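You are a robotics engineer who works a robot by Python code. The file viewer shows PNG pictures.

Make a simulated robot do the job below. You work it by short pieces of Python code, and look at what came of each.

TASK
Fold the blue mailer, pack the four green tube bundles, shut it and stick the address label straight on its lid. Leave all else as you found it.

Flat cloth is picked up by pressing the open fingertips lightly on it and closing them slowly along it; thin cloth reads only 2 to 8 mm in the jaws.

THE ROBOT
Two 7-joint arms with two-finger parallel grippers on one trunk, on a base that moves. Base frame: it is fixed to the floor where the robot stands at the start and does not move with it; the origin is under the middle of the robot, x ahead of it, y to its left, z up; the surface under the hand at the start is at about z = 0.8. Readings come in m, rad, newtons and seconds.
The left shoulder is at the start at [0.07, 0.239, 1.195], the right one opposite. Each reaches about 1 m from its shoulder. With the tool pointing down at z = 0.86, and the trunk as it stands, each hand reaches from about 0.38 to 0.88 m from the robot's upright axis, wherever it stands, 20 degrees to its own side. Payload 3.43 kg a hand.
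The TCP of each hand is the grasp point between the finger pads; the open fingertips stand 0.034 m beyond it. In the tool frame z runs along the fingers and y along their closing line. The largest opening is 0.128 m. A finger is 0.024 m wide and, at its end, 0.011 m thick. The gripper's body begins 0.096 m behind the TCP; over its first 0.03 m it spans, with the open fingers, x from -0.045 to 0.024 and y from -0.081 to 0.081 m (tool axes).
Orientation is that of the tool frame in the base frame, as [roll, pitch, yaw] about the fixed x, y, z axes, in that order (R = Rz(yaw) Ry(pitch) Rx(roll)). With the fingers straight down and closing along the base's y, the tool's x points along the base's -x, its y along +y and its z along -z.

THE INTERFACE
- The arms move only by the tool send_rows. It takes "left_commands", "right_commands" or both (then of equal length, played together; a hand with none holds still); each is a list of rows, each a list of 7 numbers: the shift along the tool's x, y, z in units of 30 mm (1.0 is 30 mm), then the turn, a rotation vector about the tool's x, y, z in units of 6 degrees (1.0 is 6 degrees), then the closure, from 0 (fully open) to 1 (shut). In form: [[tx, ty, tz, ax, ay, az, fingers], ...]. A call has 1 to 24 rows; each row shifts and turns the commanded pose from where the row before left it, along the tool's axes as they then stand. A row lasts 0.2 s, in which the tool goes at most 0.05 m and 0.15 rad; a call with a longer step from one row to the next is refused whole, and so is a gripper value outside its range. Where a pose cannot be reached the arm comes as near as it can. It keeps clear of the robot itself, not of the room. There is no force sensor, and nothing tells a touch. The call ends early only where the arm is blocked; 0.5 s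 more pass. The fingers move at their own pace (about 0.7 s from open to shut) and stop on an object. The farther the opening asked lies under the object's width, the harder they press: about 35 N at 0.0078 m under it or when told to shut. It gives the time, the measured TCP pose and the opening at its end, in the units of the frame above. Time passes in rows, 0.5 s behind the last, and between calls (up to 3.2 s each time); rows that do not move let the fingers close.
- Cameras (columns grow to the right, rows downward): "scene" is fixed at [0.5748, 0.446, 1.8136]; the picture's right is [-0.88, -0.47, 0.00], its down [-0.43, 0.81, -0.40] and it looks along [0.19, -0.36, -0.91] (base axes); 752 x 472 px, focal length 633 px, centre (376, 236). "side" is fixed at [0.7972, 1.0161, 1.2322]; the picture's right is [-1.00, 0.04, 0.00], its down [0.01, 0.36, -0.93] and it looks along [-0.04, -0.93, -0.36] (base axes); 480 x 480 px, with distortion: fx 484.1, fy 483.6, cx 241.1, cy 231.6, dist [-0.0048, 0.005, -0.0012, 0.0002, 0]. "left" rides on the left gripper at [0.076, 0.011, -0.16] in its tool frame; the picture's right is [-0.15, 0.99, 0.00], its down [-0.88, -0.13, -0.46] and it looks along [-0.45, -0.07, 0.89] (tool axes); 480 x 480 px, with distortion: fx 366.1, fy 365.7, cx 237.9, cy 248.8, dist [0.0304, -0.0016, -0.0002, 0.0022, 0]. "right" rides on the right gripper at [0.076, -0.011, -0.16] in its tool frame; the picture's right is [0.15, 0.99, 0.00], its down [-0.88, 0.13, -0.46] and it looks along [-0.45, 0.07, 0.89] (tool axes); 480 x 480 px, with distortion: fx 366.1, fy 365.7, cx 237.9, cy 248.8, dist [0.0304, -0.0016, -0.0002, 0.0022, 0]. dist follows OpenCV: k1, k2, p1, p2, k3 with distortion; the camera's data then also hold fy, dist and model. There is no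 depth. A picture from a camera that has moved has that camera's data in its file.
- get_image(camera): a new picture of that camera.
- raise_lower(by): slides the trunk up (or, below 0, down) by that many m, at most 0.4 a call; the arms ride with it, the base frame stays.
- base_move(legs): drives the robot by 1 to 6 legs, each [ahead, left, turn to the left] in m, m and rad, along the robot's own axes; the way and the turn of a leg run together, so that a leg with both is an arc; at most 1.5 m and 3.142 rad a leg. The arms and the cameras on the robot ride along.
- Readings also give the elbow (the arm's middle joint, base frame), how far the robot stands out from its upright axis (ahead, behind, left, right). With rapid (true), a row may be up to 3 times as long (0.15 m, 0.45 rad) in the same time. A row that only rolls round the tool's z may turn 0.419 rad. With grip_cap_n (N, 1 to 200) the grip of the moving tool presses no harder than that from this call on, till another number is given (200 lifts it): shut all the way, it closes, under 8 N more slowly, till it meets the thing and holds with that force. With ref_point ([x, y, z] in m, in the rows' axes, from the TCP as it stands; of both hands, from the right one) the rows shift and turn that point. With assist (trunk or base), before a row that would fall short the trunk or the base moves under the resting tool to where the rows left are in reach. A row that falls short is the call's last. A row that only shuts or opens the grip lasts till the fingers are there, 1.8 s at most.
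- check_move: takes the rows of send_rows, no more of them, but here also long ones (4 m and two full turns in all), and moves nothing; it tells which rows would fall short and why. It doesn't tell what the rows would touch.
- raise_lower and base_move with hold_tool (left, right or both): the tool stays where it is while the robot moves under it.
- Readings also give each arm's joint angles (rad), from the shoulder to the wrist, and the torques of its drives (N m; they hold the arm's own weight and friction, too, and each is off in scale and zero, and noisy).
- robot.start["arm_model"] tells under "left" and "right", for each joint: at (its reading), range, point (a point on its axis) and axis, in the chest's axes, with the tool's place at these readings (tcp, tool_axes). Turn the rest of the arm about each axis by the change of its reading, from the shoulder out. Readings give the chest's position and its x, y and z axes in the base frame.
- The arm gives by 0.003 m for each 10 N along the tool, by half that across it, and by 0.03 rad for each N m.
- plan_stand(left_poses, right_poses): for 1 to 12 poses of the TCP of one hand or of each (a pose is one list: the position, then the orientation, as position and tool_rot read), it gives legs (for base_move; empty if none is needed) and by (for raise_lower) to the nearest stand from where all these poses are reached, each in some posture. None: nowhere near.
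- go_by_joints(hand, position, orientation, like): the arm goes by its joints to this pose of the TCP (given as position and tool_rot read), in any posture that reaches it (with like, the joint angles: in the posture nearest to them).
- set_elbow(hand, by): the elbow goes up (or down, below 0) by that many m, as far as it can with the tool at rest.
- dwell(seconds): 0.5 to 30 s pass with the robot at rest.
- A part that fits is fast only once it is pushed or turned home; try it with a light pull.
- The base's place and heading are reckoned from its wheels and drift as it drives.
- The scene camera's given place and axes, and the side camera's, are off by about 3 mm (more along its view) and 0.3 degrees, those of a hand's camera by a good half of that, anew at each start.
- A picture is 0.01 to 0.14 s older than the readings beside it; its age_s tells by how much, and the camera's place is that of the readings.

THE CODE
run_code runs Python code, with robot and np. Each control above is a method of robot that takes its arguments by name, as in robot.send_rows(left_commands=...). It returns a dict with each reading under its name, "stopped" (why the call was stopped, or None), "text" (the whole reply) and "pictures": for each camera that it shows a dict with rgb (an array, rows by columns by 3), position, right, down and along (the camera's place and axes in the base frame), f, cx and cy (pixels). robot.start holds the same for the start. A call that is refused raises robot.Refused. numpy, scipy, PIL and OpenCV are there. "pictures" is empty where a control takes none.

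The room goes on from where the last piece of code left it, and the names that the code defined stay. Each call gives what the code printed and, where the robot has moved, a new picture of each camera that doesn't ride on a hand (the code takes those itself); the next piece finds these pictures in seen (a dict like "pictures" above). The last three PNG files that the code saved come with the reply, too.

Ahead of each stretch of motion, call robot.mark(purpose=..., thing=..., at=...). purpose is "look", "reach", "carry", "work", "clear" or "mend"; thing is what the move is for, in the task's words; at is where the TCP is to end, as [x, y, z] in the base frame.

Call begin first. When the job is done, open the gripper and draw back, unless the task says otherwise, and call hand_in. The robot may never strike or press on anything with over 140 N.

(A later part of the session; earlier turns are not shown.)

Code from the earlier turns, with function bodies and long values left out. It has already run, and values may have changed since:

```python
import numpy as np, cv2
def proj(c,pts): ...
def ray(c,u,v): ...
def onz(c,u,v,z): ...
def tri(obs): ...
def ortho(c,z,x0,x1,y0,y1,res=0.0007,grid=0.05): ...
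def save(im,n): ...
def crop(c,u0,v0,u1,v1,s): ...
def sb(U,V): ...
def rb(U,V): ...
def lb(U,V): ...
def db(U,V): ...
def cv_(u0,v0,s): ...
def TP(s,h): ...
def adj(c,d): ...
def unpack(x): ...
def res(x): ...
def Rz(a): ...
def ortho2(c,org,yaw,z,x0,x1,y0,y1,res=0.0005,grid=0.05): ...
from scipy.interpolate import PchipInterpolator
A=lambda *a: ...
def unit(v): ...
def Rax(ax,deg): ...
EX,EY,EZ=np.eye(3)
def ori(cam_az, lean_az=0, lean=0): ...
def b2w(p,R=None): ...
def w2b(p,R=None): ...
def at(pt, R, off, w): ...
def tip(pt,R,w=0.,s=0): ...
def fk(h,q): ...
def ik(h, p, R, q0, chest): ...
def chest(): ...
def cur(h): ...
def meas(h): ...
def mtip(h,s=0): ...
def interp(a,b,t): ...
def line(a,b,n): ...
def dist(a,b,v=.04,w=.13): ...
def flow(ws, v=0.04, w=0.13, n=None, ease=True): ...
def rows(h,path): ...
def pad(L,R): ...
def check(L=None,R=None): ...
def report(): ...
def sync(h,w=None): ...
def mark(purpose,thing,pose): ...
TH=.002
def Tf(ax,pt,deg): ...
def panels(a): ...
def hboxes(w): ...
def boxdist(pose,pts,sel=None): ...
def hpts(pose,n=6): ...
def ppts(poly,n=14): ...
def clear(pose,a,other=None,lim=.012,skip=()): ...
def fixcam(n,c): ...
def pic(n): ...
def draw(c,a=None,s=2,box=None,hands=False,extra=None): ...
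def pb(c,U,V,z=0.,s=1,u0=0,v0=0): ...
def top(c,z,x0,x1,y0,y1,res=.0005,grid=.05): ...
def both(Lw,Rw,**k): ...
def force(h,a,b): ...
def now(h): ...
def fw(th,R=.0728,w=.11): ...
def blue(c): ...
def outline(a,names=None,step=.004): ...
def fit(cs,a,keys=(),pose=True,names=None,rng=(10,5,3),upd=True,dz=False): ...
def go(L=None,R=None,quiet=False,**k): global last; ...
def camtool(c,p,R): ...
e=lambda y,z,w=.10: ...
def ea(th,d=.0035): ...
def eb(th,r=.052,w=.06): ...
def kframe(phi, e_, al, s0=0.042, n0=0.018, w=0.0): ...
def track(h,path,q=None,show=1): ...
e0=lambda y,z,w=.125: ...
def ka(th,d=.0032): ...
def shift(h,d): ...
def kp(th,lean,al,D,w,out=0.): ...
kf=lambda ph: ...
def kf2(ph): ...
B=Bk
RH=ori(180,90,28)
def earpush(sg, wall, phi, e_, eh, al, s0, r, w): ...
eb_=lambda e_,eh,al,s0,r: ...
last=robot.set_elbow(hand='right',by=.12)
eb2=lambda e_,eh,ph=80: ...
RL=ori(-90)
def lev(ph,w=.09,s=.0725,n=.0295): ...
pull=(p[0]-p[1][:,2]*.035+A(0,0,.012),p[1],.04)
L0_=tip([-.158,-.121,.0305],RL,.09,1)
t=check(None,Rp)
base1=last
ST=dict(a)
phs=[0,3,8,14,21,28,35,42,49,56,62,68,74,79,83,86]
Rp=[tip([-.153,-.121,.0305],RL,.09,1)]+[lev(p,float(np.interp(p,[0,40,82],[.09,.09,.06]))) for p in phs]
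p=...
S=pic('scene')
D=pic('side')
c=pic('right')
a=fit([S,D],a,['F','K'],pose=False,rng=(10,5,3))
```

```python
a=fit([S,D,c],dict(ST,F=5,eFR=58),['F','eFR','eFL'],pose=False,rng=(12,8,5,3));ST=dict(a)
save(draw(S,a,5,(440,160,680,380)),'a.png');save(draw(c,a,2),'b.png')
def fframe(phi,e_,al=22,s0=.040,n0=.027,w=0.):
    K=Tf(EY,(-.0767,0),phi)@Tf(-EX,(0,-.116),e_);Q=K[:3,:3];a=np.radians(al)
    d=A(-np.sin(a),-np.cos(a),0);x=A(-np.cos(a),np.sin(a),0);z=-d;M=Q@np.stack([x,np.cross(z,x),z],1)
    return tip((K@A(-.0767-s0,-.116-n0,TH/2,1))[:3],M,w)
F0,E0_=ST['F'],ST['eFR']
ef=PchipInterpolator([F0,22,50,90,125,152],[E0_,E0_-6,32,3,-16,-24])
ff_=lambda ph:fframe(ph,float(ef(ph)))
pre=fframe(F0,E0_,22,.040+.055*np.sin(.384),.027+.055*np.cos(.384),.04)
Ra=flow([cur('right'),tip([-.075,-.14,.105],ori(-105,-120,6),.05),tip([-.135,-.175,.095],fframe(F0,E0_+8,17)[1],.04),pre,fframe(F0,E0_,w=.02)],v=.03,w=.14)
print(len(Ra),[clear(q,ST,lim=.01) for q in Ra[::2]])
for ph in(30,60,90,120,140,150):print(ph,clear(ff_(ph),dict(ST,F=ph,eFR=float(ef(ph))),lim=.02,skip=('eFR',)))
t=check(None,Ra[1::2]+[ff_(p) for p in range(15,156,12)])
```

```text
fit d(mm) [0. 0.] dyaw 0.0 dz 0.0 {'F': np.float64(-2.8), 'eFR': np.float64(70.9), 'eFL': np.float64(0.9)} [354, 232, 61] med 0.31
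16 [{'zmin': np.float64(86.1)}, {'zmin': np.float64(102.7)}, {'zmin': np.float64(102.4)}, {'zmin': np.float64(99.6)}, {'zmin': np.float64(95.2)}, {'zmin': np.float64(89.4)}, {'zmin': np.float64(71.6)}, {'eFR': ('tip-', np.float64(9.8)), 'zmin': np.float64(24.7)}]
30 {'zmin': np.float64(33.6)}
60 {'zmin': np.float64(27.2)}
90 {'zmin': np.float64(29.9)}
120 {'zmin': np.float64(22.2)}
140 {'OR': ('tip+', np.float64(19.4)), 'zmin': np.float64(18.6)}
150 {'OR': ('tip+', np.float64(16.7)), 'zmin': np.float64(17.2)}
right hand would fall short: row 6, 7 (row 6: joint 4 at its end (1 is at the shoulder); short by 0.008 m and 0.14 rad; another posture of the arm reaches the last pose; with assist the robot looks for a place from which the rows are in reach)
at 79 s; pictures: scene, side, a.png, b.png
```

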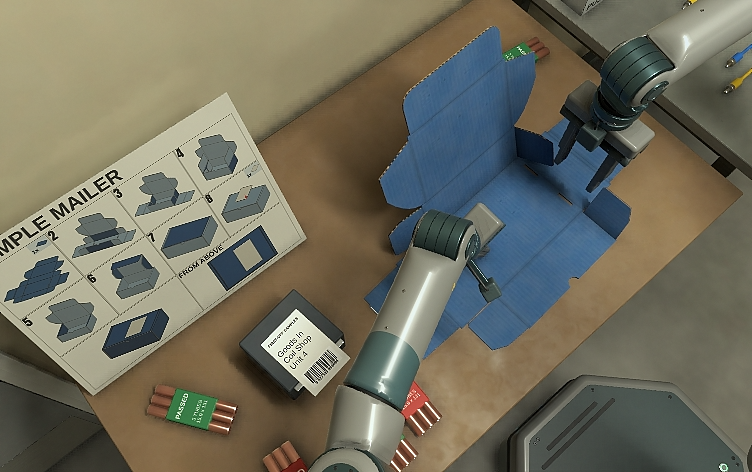

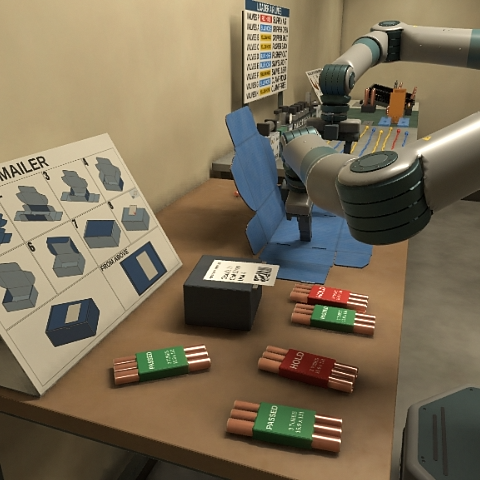

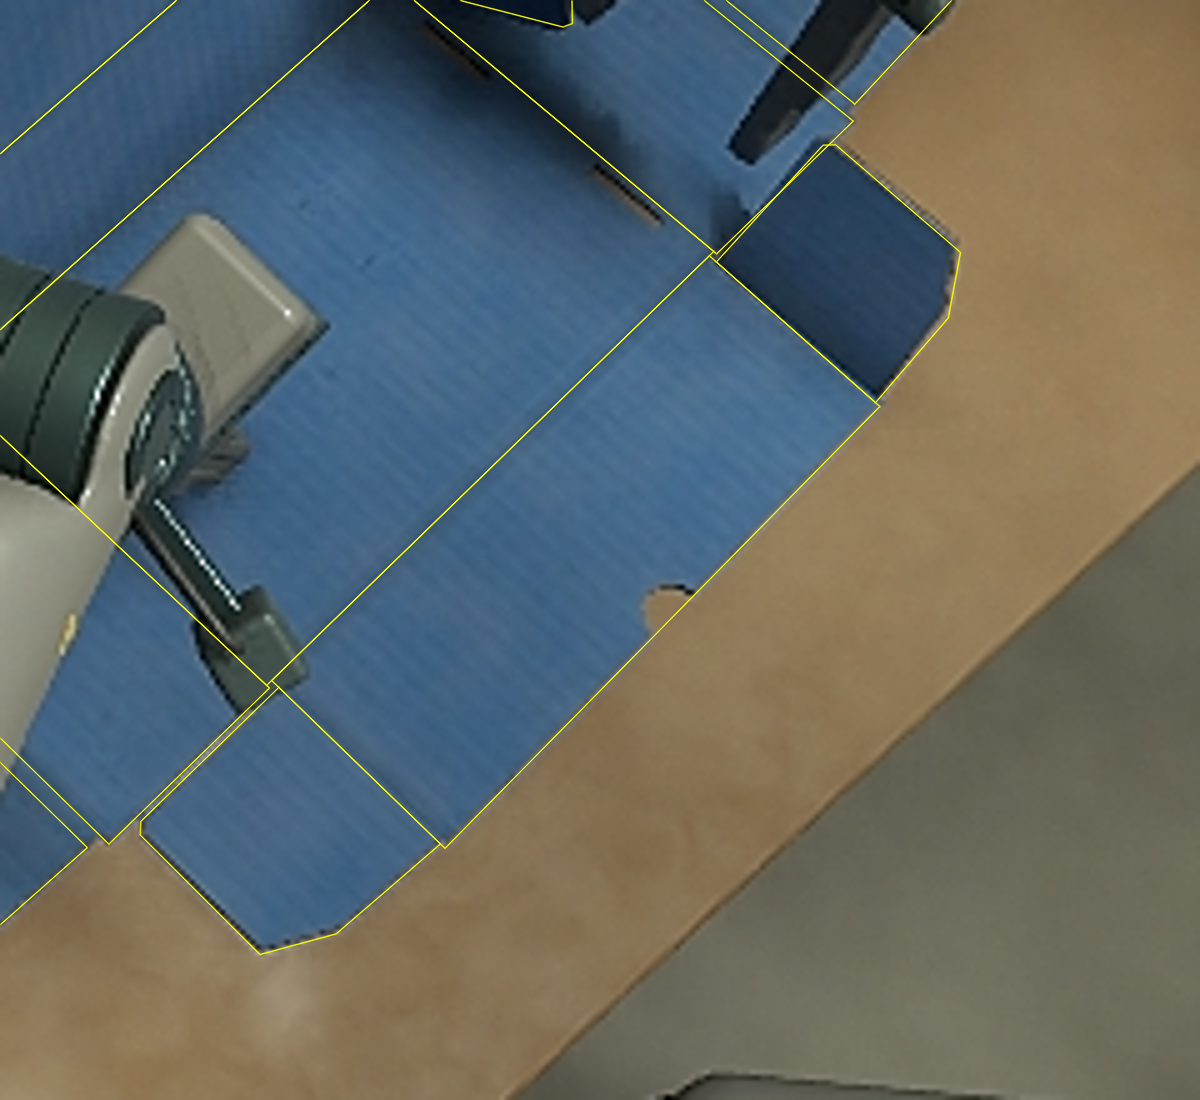

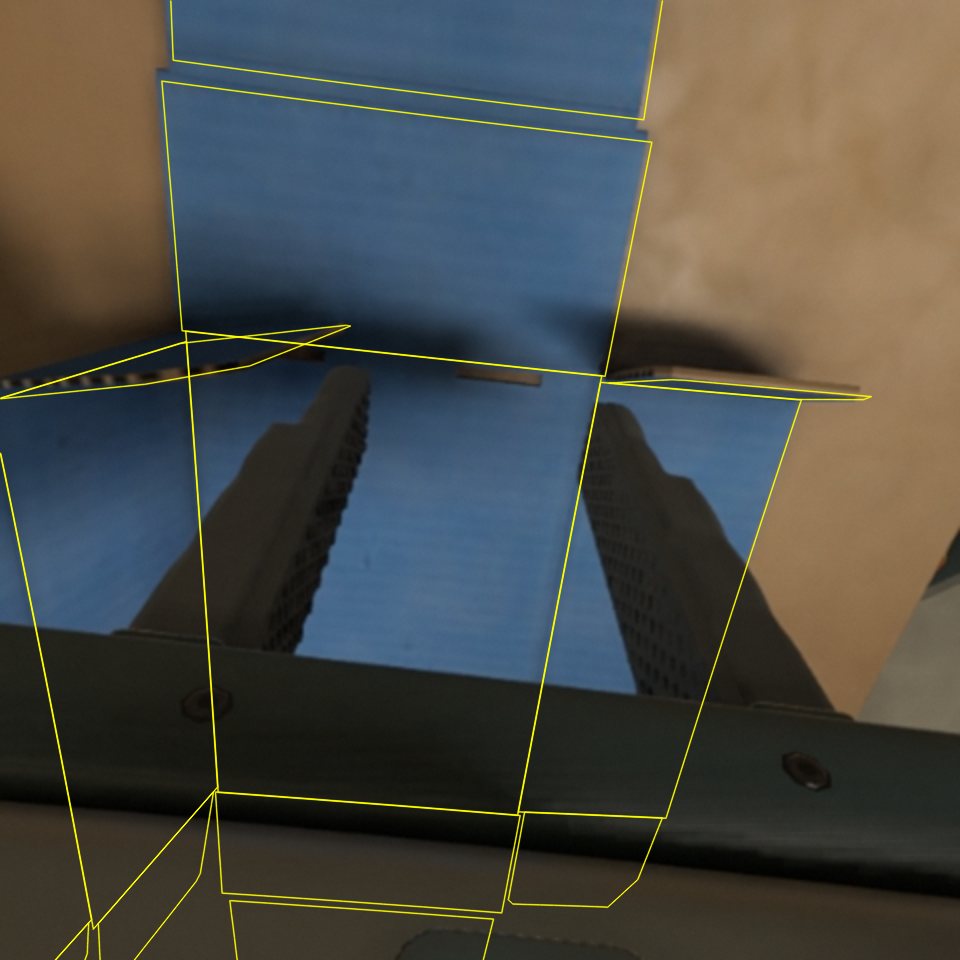

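```python
a=fit([S],dict(ST,F=1,eFR=70),['F','eFR','K'],rng=(5,3));print(B)
a=fit([S,D,c],a,['F','eFR','K'],rng=(5,3),upd=False);ST=dict(a,F=1)
F0,E0_,AF=1,56,21
ef=PchipInterpolator([F0,22,50,90,125,152],[E0_,E0_-7,31,3,-16,-24])
ff_=lambda ph:fframe(ph,float(ef(ph)),AF)
pre=tip([-.122,-.148,.082],fframe(F0,55,8)[1],.05)
Ra=flow([cur('right'),tip([-.08,-.14,.098],ori(-115,-90,14),.055),pre,tip([-.118,-.136,.04],fframe(F0,55,19)[1],.036),fframe(F0,E0_,AF,w=.018)],v=.03,w=.14)
print(len(Ra),[clear(q,ST,lim=.012) for q in Ra[-8:]])
t=check(None,Ra[1::2]+[Ra[-1]]+[ff_(p) for p in range(15,156,12)])
t=check(None,Ra)
```

```text
fit d(mm) [ 0.1 -0.1] dyaw -0.02 dz -0.0 {'F': np.float64(1.1), 'eFR': np.float64(72.3), 'K': np.float64(70.0)} [354] med 0.15
{'o': array([ 0.58999324, -0.08493007,  0.8       ]), 'yaw': np.float64(-0.31659454225316747)}
fit d(mm) [ 0.7 -0.1] dyaw 0.22 dz -0.0 {'F': np.float64(-1.6), 'eFR': np.float64(71.3), 'K': np.float64(70.1)} [347, 239, 80] med 0.31
16 [{'zmin': np.float64(78.2)}, {'zmin': np.float64(74.6)}, {'zmin': np.float64(70.7)}, {'zmin': np.float64(66.3)}, {'zmin': np.float64(61.5)}, {'zmin': np.float64(46.0)}, {'eFR': ('fin+', np.float64(0.1)), 'zmin': np.float64(17.7)}, {'eFR': ('fin+', np.float64(-8.2)), 'zmin': np.float64(9.5)}]
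every row is in reach
every row is in reach
at 79 s; pictures: scene, side
```

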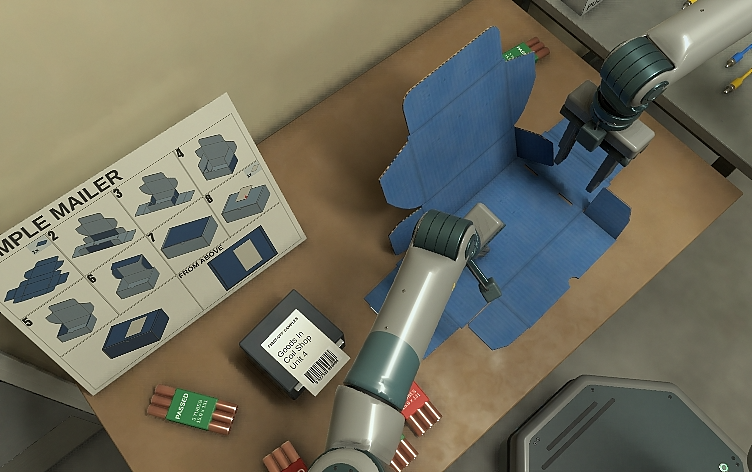

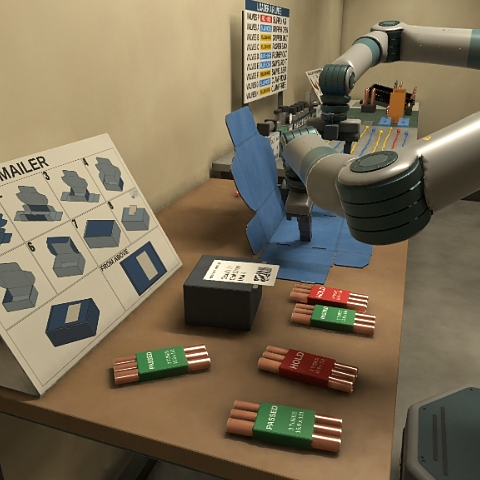

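```python
G=ff_(F0);Rp=Ra+[(G[0],G[1],.008),G,G]
Lp=[tip([.0,.072,.008],RH,0),tip([.006,.072,.017],RH,0),tip([.018,.068,.016],RH,0),tip([.022,.066,.006],RH,0),tip([.022,.066,-.002],RH,0)]
print([clear(Lp[-1],dict(ST,F=p),lim=.02) for p in(110,130,150)])
mark('mend','blue mailer front ear',G);go(Lp,Rp);base1=last
S=pic('scene');save(draw(S,dict(ST,eFR=E0_),5,(440,140,700,380)),'a.png');save(draw(pic('right'),dict(ST,eFR=E0_),2),'b.png')
```

```text
[{'base': ('tip+', np.float64(-4.7)), 'zmin': np.float64(-7.2)}, {'base': ('tip+', np.float64(-4.7)), 'zmin': np.float64(-7.2)}, {'base': ('tip+', np.float64(-4.7)), 'F': ('fin-', np.float64(15.9)), 'eFL': ('fin+', np.float64(19.3)), 'zmin': np.float64(-7.2)}]
left tcp [20.7 77.5 36.3] err [-1.3 -4.4  8.3] rot [-0.5 -0.2 -0.3] w 0.0 q [ 1.12  0.68 -1.34  1.8  -1.7   1.14 -2.05] tq [12.77, 2.66, 6.83, -1.48, -0.73, 0.51, -0.11]
right tcp [-126.3 -151.4   50.7] err [ 1.7 -2.6  0.1] rot [ 0.3 -0.2  0.2] w 0.0022 q [ 1.25  1.06 -1.77  2.39  0.79 -0.74  1.61] tq [16.09, 5.99, 6.31, 1.92, -0.59, -0.24, 0.03]
at 84 s; pictures: scene, side, a.png, b.png
```

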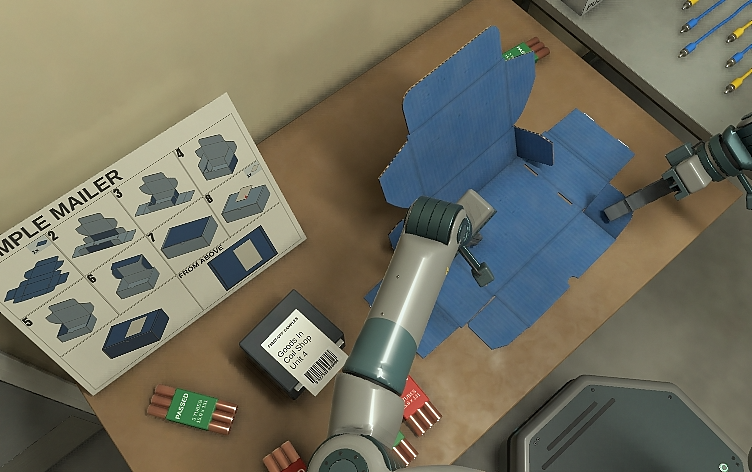

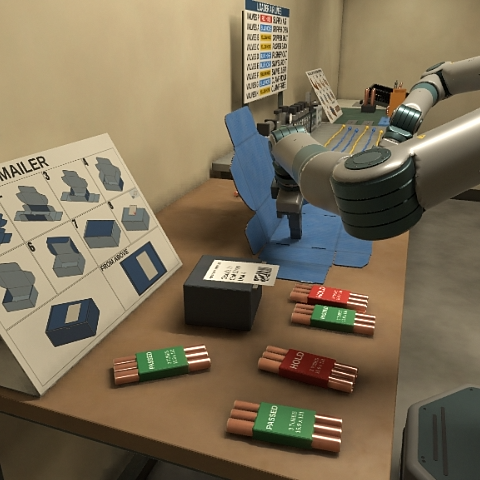

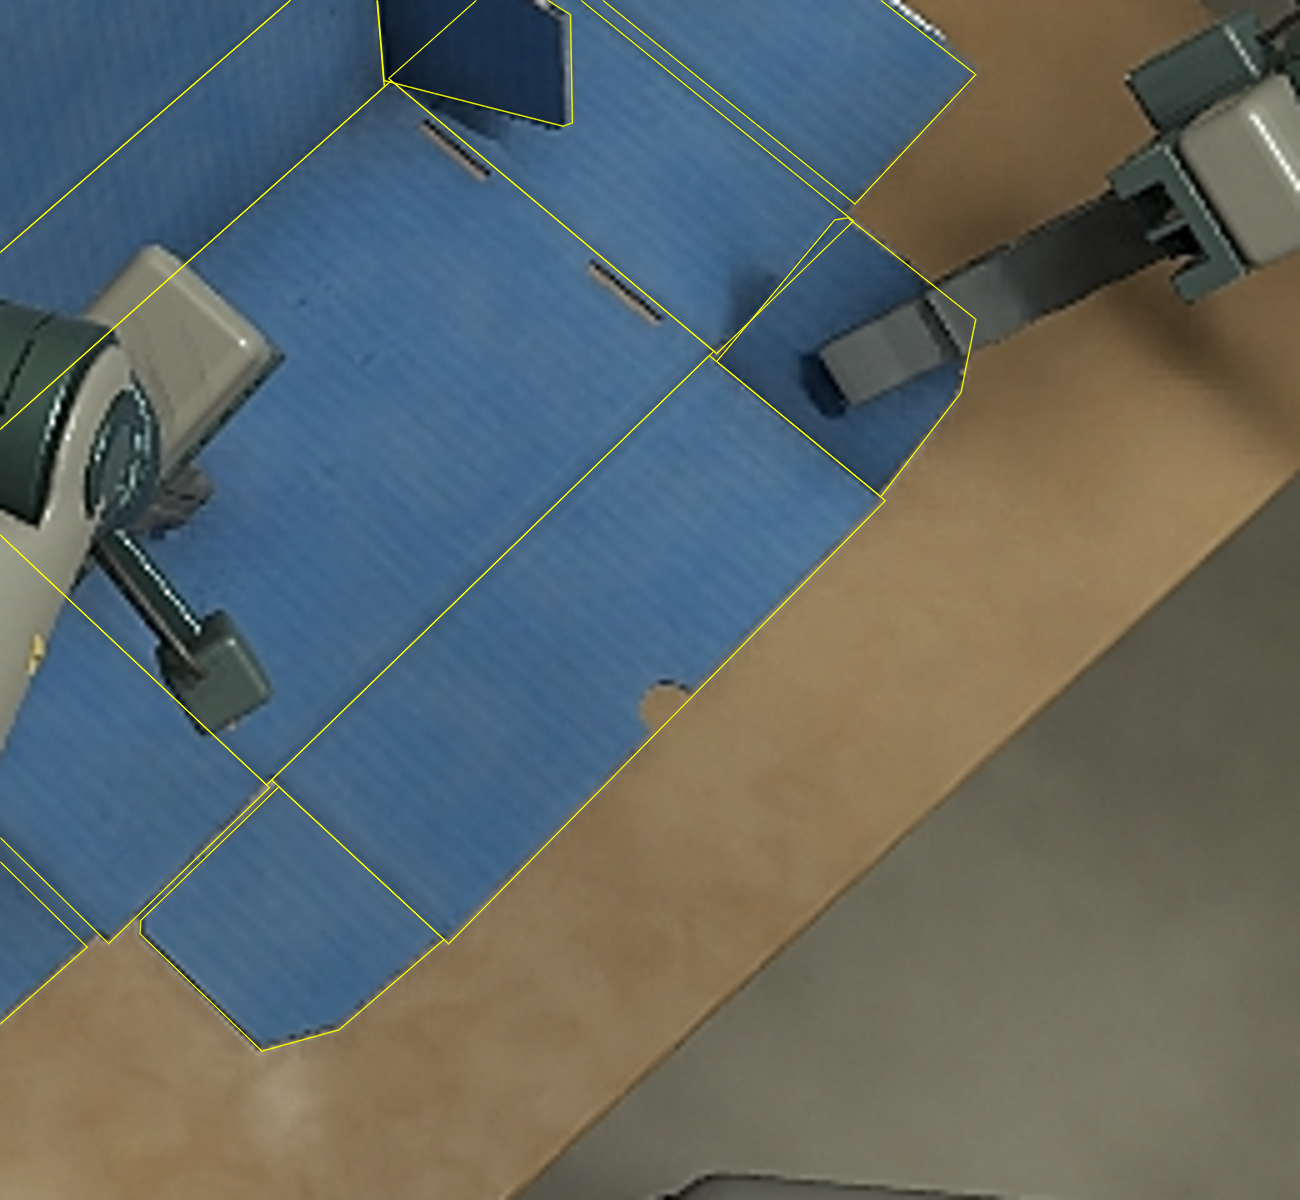

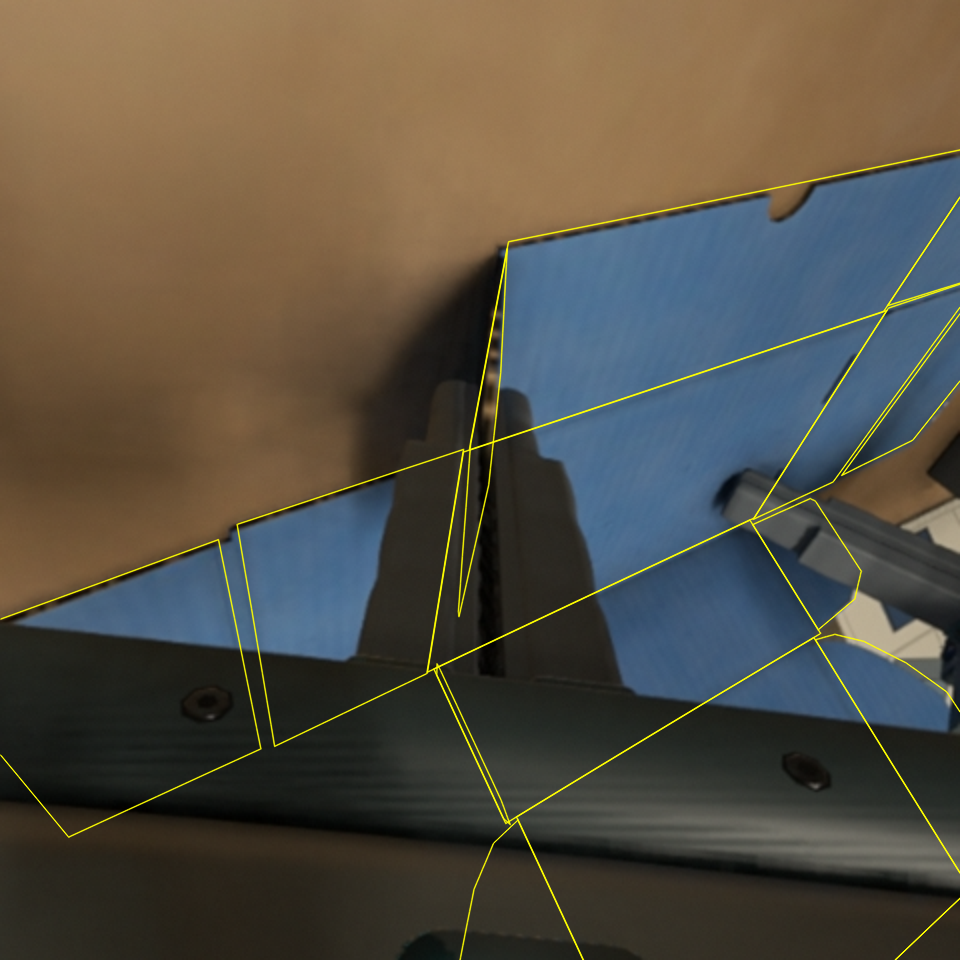

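```python
Rp=[ff_(p) for p in [4]+list(np.linspace(9,150,22))+[154]]
print(max(dist(a,b,.05,.15) for a,b in zip(Rp,Rp[1:])))
t=check(None,Rp);assert 'every row' in t
mark('work','blue mailer front wall',Rp[-1]);go(None,Rp);print(w2b(last['right_elbow']))
S=pic('scene');D=pic('side')
a=fit([S],dict(ST,F=148,eFR=-24,eFL=-20),['F','eFL','K'],rng=(8,5,3),upd=False)
save(draw(S,a,3.5,(340,20,740,380)),'a.png');save(draw(D,a,7,(220,160,420,300)),'b.png')
```

```text
0.9679014374599026
every row is in reach
left tcp [22.5 76.5 36.1] err [ 0.5 -5.4  8.1] rot [-0.6 -0.2  0.2] w 0.0 q [ 1.12  0.68 -1.34  1.8  -1.71  1.14 -2.04] tq [12.33, 2.05, 5.98, 0.16, 0.16, 1.02, -0.21]
right tcp [ -39.9 -174.    49.2] err [ 0.5 -4.5  3.5] rot [ 0.2 -2.2 -1.1] w 0.0039 q [ 1.28  0.92 -1.75  1.64  2.54 -0.89  2.68] tq [18.94, 1.42, 5.6, 2.15, 0.15, -0.04, 0.78]
[-0.26551024 -0.55175331  0.3059    ]
fit d(mm) [ 2.8 -2.5] dyaw 0.84 dz 0.0 {'F': np.float64(148.2), 'eFL': np.float64(-29.2), 'K': np.float64(69.8)} [424] med 0.16
at 89 s; pictures: scene, side, a.png, b.png
```

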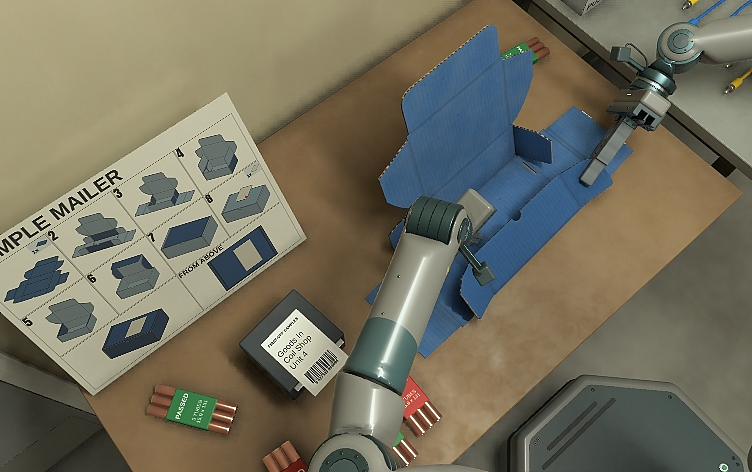

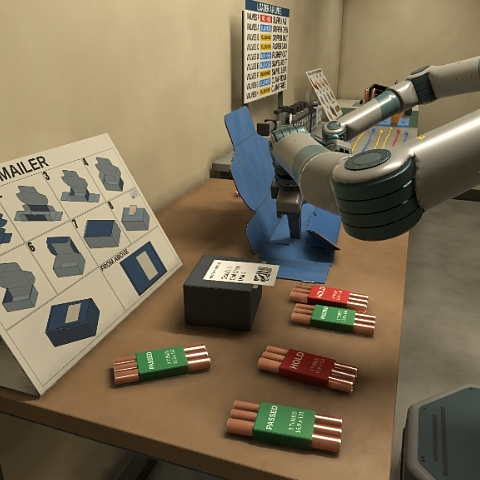

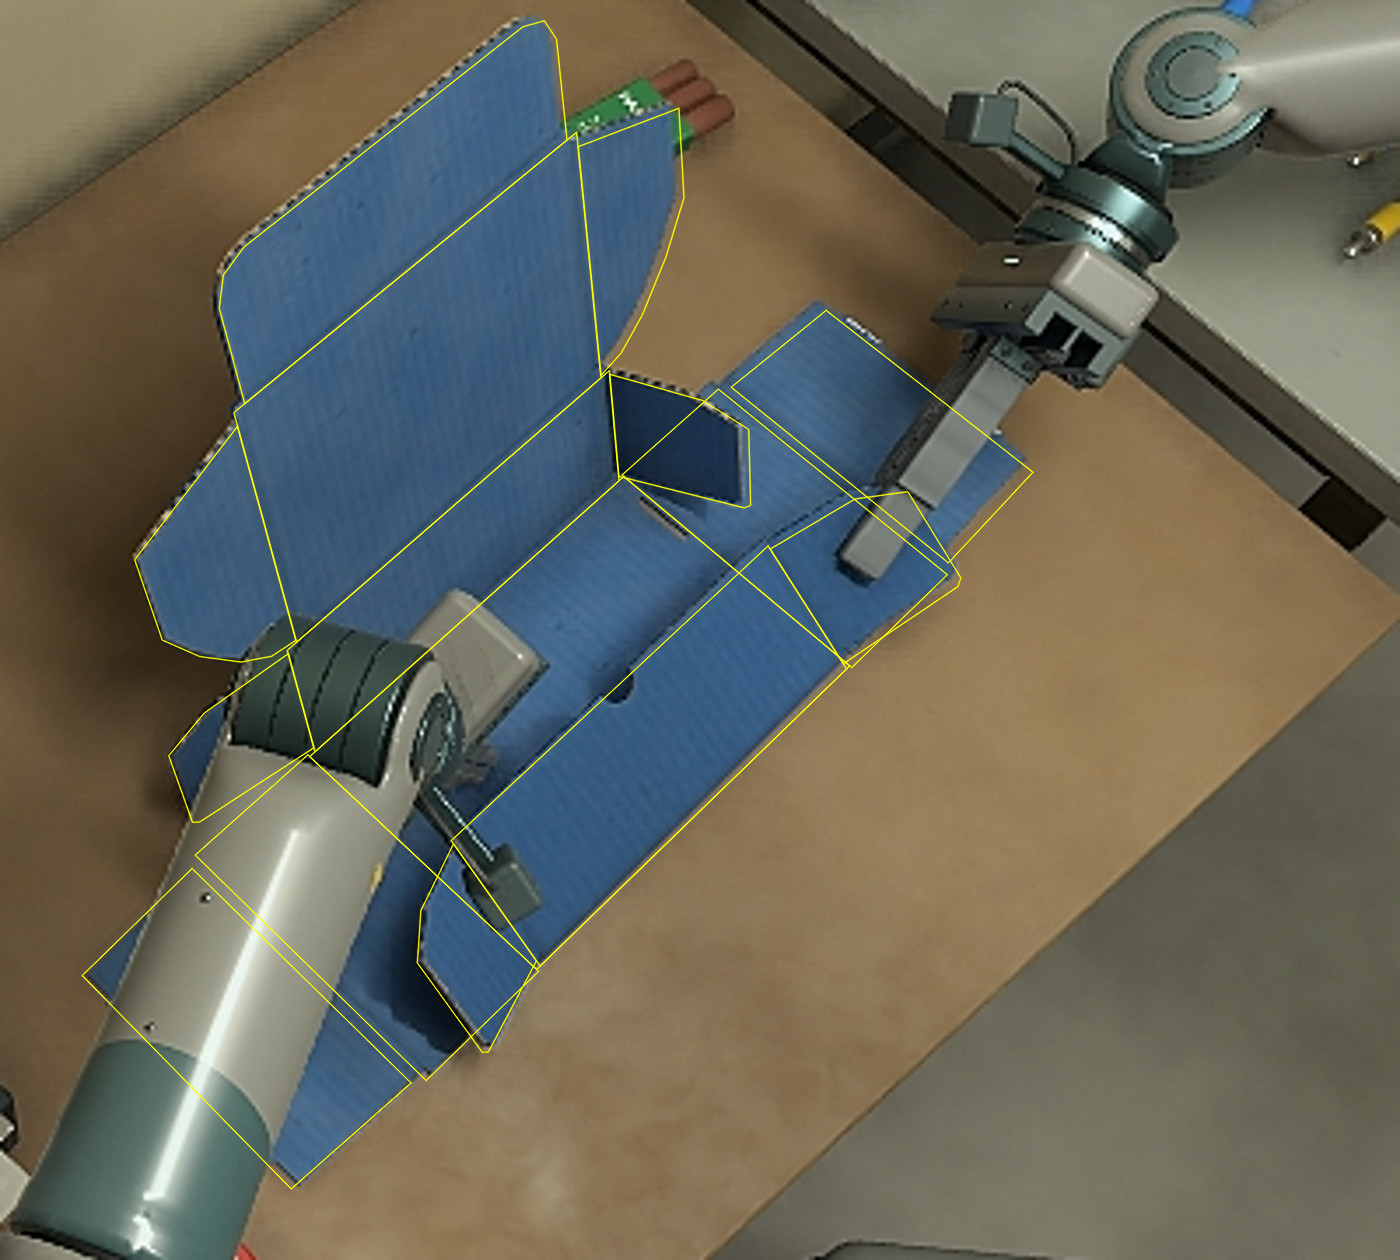

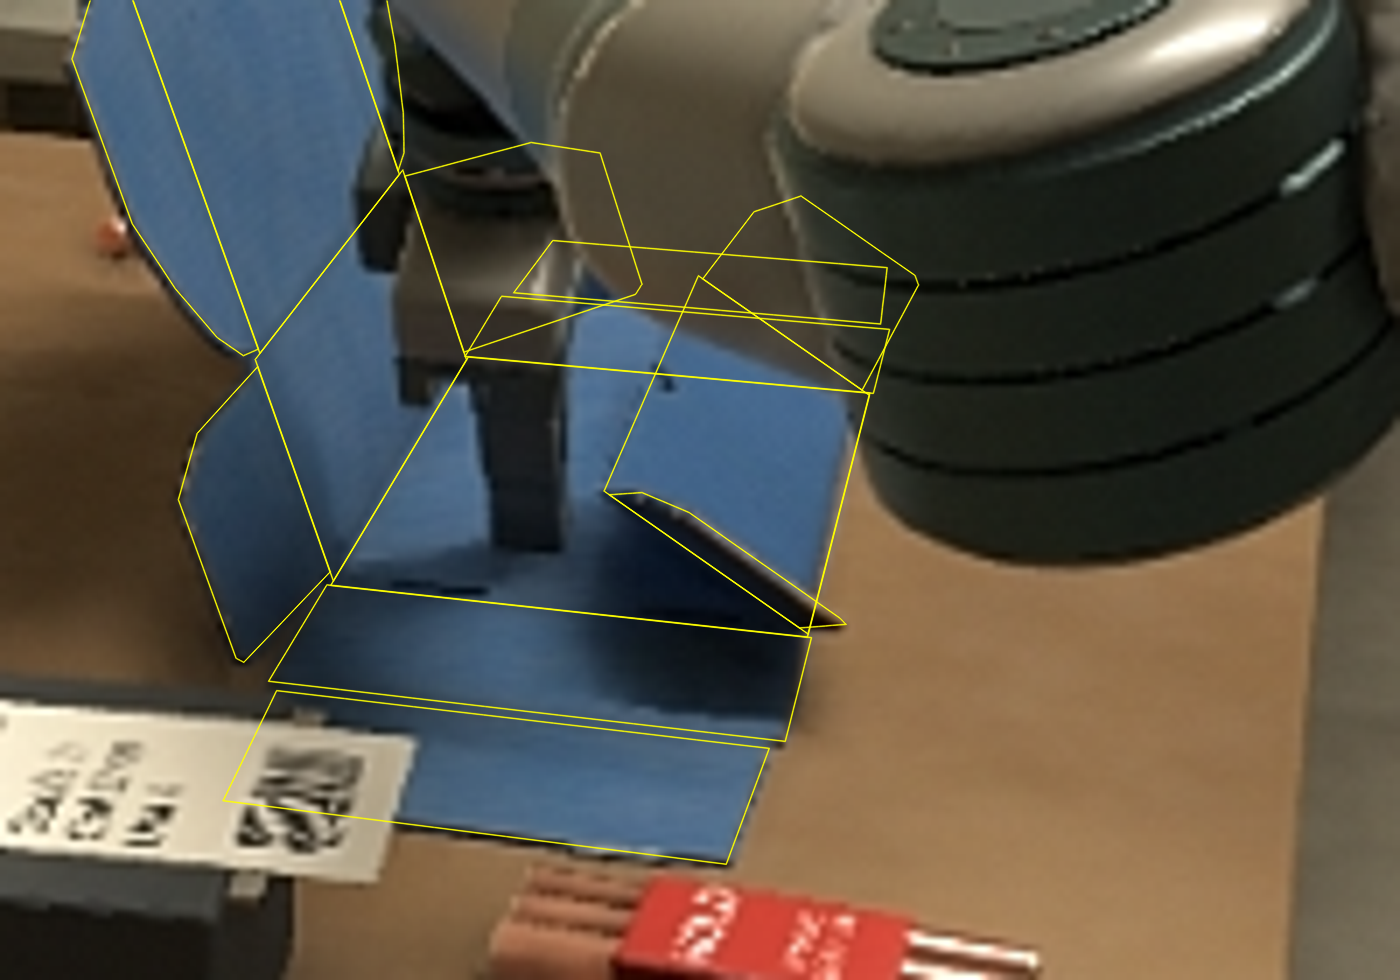

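```python
Rp=[ff_(p) for p in np.linspace(149,79,13)];p=Rp[-1];Rp+=[(p[0],p[1],.02),(p[0],p[1],.035)]
mark('work','blue mailer front wall',Rp[-1]);go(None,Rp)
S=pic('scene');D=pic('side')
a=fit([S],dict(ST,F=76,eFR=15,eFL=-10),['F','eFL','K'],rng=(10,5,3));c=pic('right');ST=dict(a)
save(draw(S,a,3.5,(340,20,740,380)),'a.png');save(draw(c,a,2),'b.png')
```

```text
left tcp [21.1 77.  36.8] err [-0.9 -4.9  8.8] rot [-0.6 -0.2 -0.1] w 0.0 q [ 1.12  0.68 -1.34  1.8  -1.7   1.14 -2.05] tq [12.11, 2.44, 5.79, -0.64, -0.36, 0.86, 0.06]
right tcp [ -76.6 -176.6   53.8] err [-0.2 -2.8 -0.4] rot [-0.2  0.  -0.2] w 0.0351 q [ 0.92  1.   -1.33  1.72  2.43 -0.95  1.33] tq [20.2, 7.43, 8.92, 4.1, 0.41, 0.12, 0.05]
fit d(mm) [ 1.1 -1.4] dyaw -0.28 dz 0.0 {'F': np.float64(78.1), 'eFL': np.float64(-10.4), 'K': np.float64(69.8)} [351] med 0.17
at 93 s; pictures: scene, side, a.png, b.png
```

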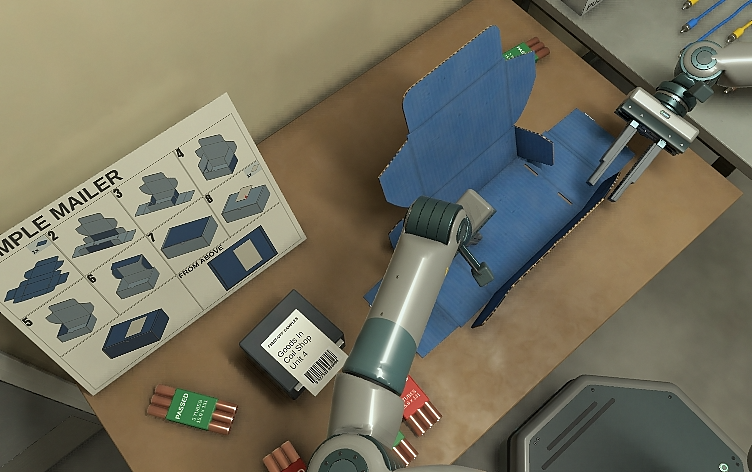

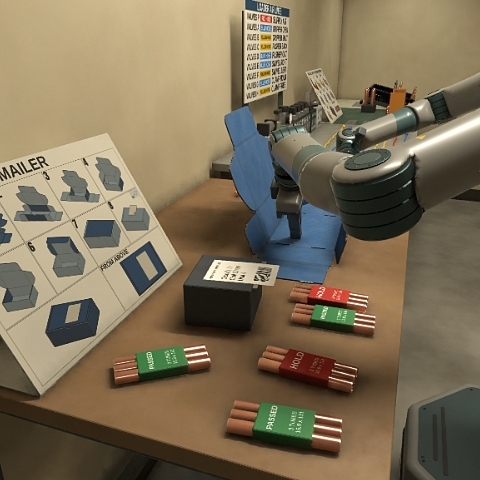

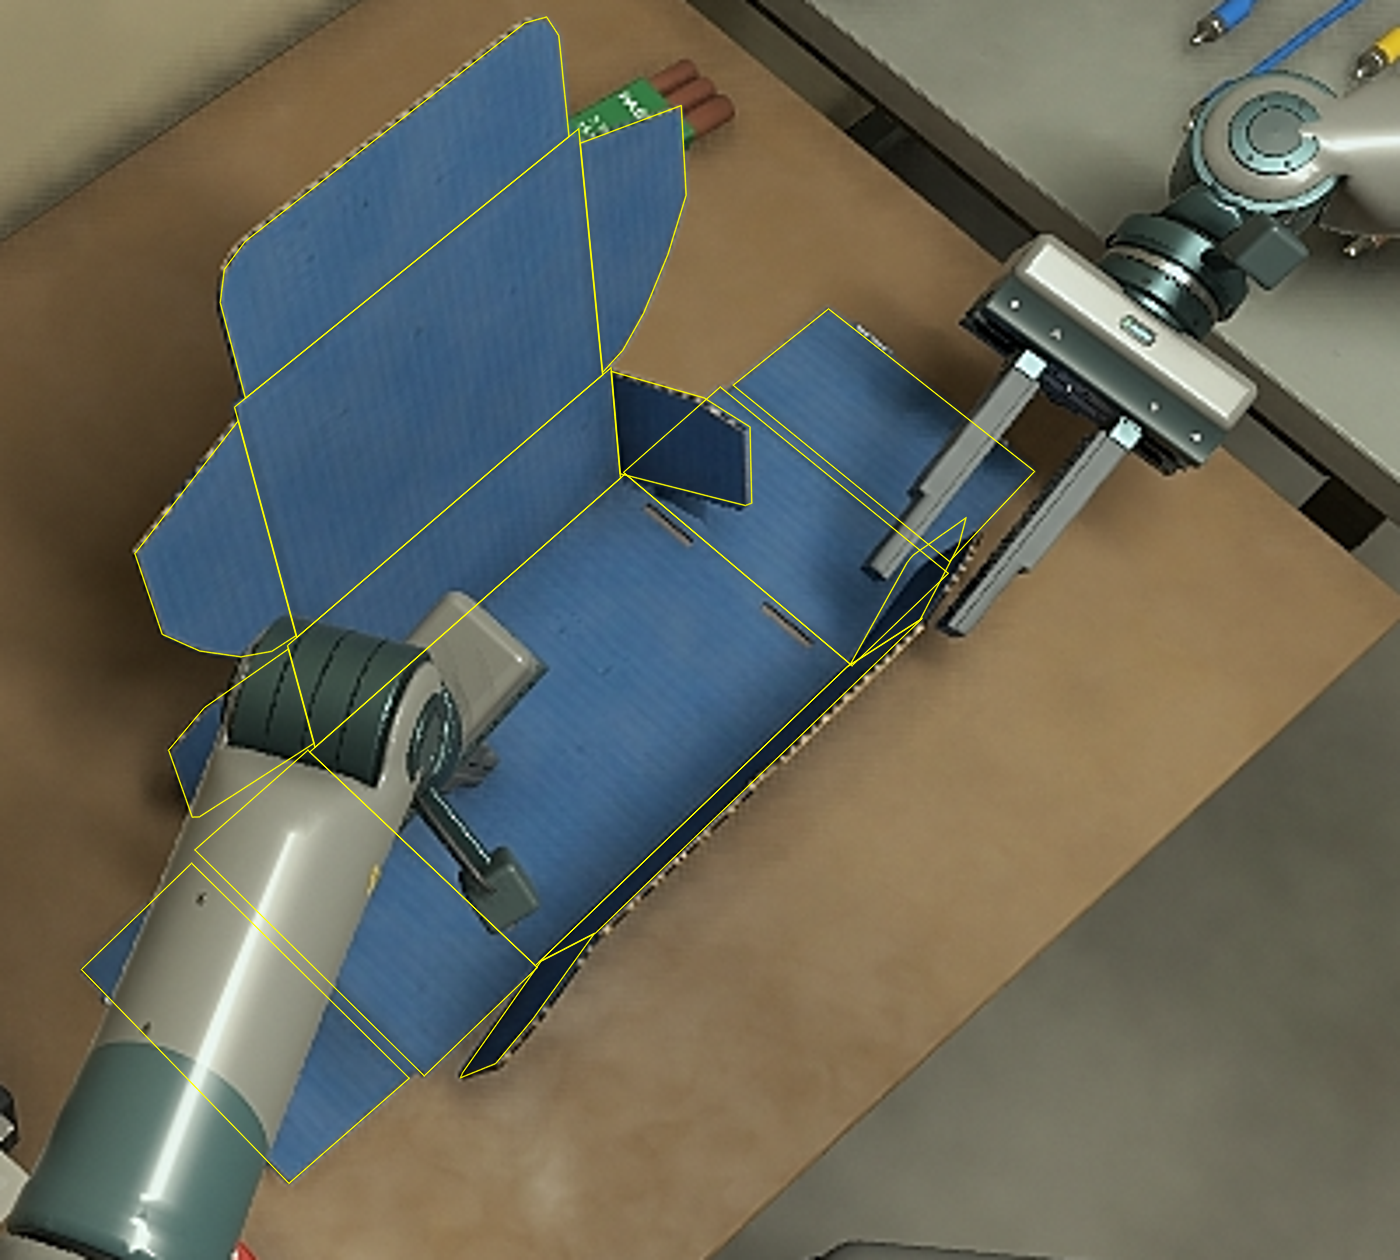

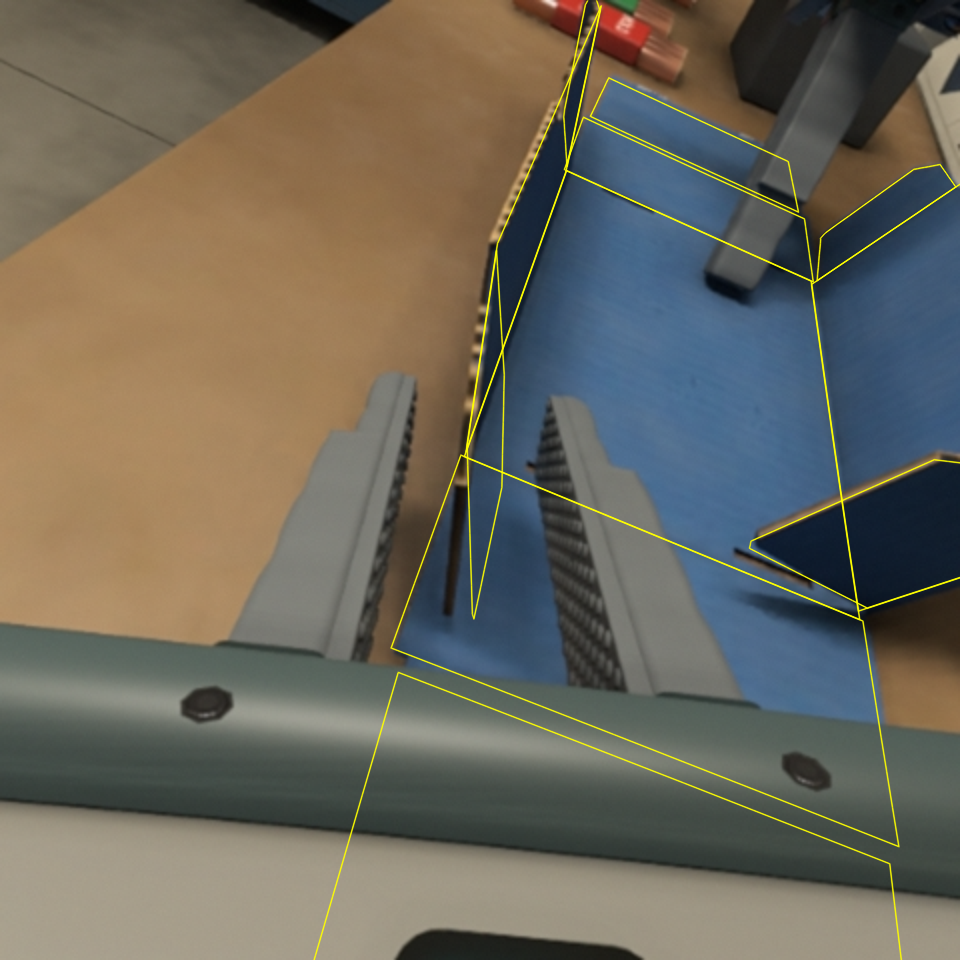

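```python
ST['eFR']=9
ef_=lambda e_,eh,al,s0,r,ph=80:earpush(-1,'F',ph,e_,eh,al,s0,r,.035)
spec=[(11,14,27,.033,.038),(24,25,36,.026,.048),(40,40,47,.021,.055),(56,56,58,.019,.057),(72,70,66,.018,.058),(90,82,72,.017,.058),(108,88,74,.016,.058),(126,90,75,.015,.058),(143,90,75,.014,.058),(160,90,75,.013,.058,82)]
ws=[cur('right')]+[ef_(*s) for s in spec]
for p,s in zip(ws[1:],spec):print(s[0],clear(p,dict(ST,F=80,eFR=s[0]),now('left'),lim=.012))
Rp=flow(ws,v=.017,w=.13);print(len(Rp));t=check(None,Rp)
```

```text
11 {'eFR': ('fin-', np.float64(-0.6)), 'hand': ('tip+', 199), 'zmin': np.float64(22.4)}
24 {'eFR': ('tip-', np.float64(0.8)), 'hand': ('tip+', 193), 'zmin': np.float64(19.0)}
40 {'eFR': ('tip-', np.float64(1.2)), 'hand': ('tip+', 179), 'zmin': np.float64(19.1)}
56 {'eFR': ('tip-', np.float64(1.2)), 'eKR': ('fin+', np.float64(8.6)), 'hand': ('body', 148), 'zmin': np.float64(21.9)}
72 {'eFR': ('tip-', np.float64(0.9)), 'hand': ('body', 107), 'zmin': np.float64(24.6)}
90 {'eFR': ('tip-', np.float64(0.7)), 'hand': ('body', 77), 'zmin': np.float64(25.8)}
108 {'eFR': ('tip-', np.float64(1.1)), 'hand': ('body', 59), 'zmin': np.float64(25.2)}
126 {'eFR': ('tip-', np.float64(0.8)), 'hand': ('body', 44), 'zmin': np.float64(23.3)}
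143 {'eFR': ('tip-', np.float64(0.8)), 'hand': ('body', 34), 'zmin': np.float64(20.7)}
160 {'eFR': ('tip-', np.float64(1.0)), 'hand': ('body', 27), 'zmin': np.float64(16.3)}
17
every row is in reach
at 93 s; pictures: scene, side
```

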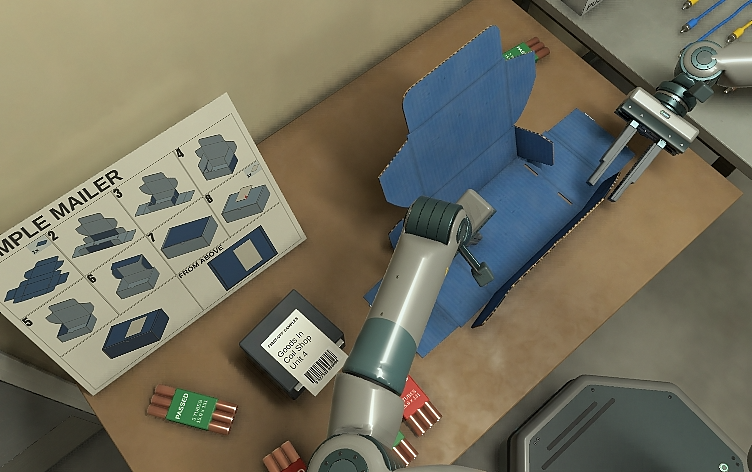

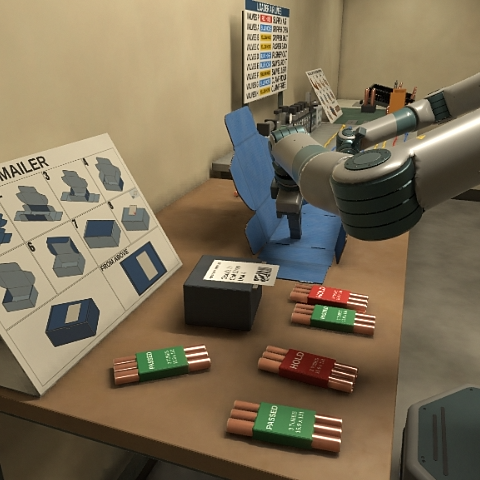

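```python
ef_=lambda e_,eh,al,s0,r,ph=80:earpush(-1,'F',ph,e_,eh,al,s0,r,.03)
ws=[cur('right')]+[ef_(*s) for s in spec]
Rp=flow(ws,v=.017,w=.13);Rp+=[Rp[-1],ef_(135,90,75,.015,.058),ef_(105,90,76,.017,.058),ef_(78,86,77,.02,.058)]
mark('work','blue mailer front ear',ws[-1]);go(None,Rp,quiet=True)
RE=ori(180,-90,2)
sp=lambda y,z,w=.125,R=None,x=0.:tip([x,y,z],RE if R is None else R,w,-1)
p=ef_(70,86,77,.035,.058)
Rp=flow([cur('right'),p,sp(-.143,.10,.035,x=-.022),sp(-.21,.085,.07,x=-.008),sp(-.28,.035,.12),sp(-.2845,.004)],v=.032)
print([clear(q,dict(ST,eFR=78),lim=.006) for q in Rp])
mark('reach','blue mailer right side wall',Rp[-1]);go(None,Rp);base1=last;print(mtip('right',-1))
S=pic('scene');D=pic('side');c=pic('right')
a=fit([S],dict(ST,eFR=78),['F','eFL','K'],rng=(6,4,3));ST=dict(a)
save(draw(S,a,3.5,(340,20,740,380)),'a.png');save(draw(c,a,3),'b.png')
```

```text
[{'zmin': np.float64(43.8)}, {'zmin': np.float64(77.6)}, {'zmin': np.float64(99.6)}, {'zmin': np.float64(94.5)}, {'zmin': np.float64(83.8)}, {'zmin': np.float64(66.6)}, {'zmin': np.float64(43.0)}, {'zmin': np.float64(17.0)}, {'IR': ('tip-', np.float64(5.8)), 'zmin': np.float64(3.6)}]
left tcp [19.5 78.6 36.8] err [-0.9 -4.9  8.8] rot [-0.8 -0.3 -0. ] w 0.0 q [ 1.12  0.68 -1.34  1.81 -1.7   1.13 -2.04] tq [12.66, 2.49, 6.09, -0.83, -0.42, 0.92, -0.04]
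right tcp [   0.7 -225.2   38.4] err [ 0.7 -2.  -1.8] rot [-0.2 -0.1  0.1] w 0.1232 q [ 1.47  0.74 -1.75  1.82  1.44 -1.32  1.04] tq [25.09, 1.24, 9.29, 1.61, -0.41, 0.03, -0.11]
[ 0.00075854 -0.28572243  0.0024712 ]
fit d(mm) [0.1 0.2] dyaw 0.01 dz 0.0 {'F': np.float64(73.7), 'eFL': np.float64(-10.2), 'K': np.float64(69.8)} [336] med 0.18
at 100 s; pictures: scene, side, a.png, b.png
```

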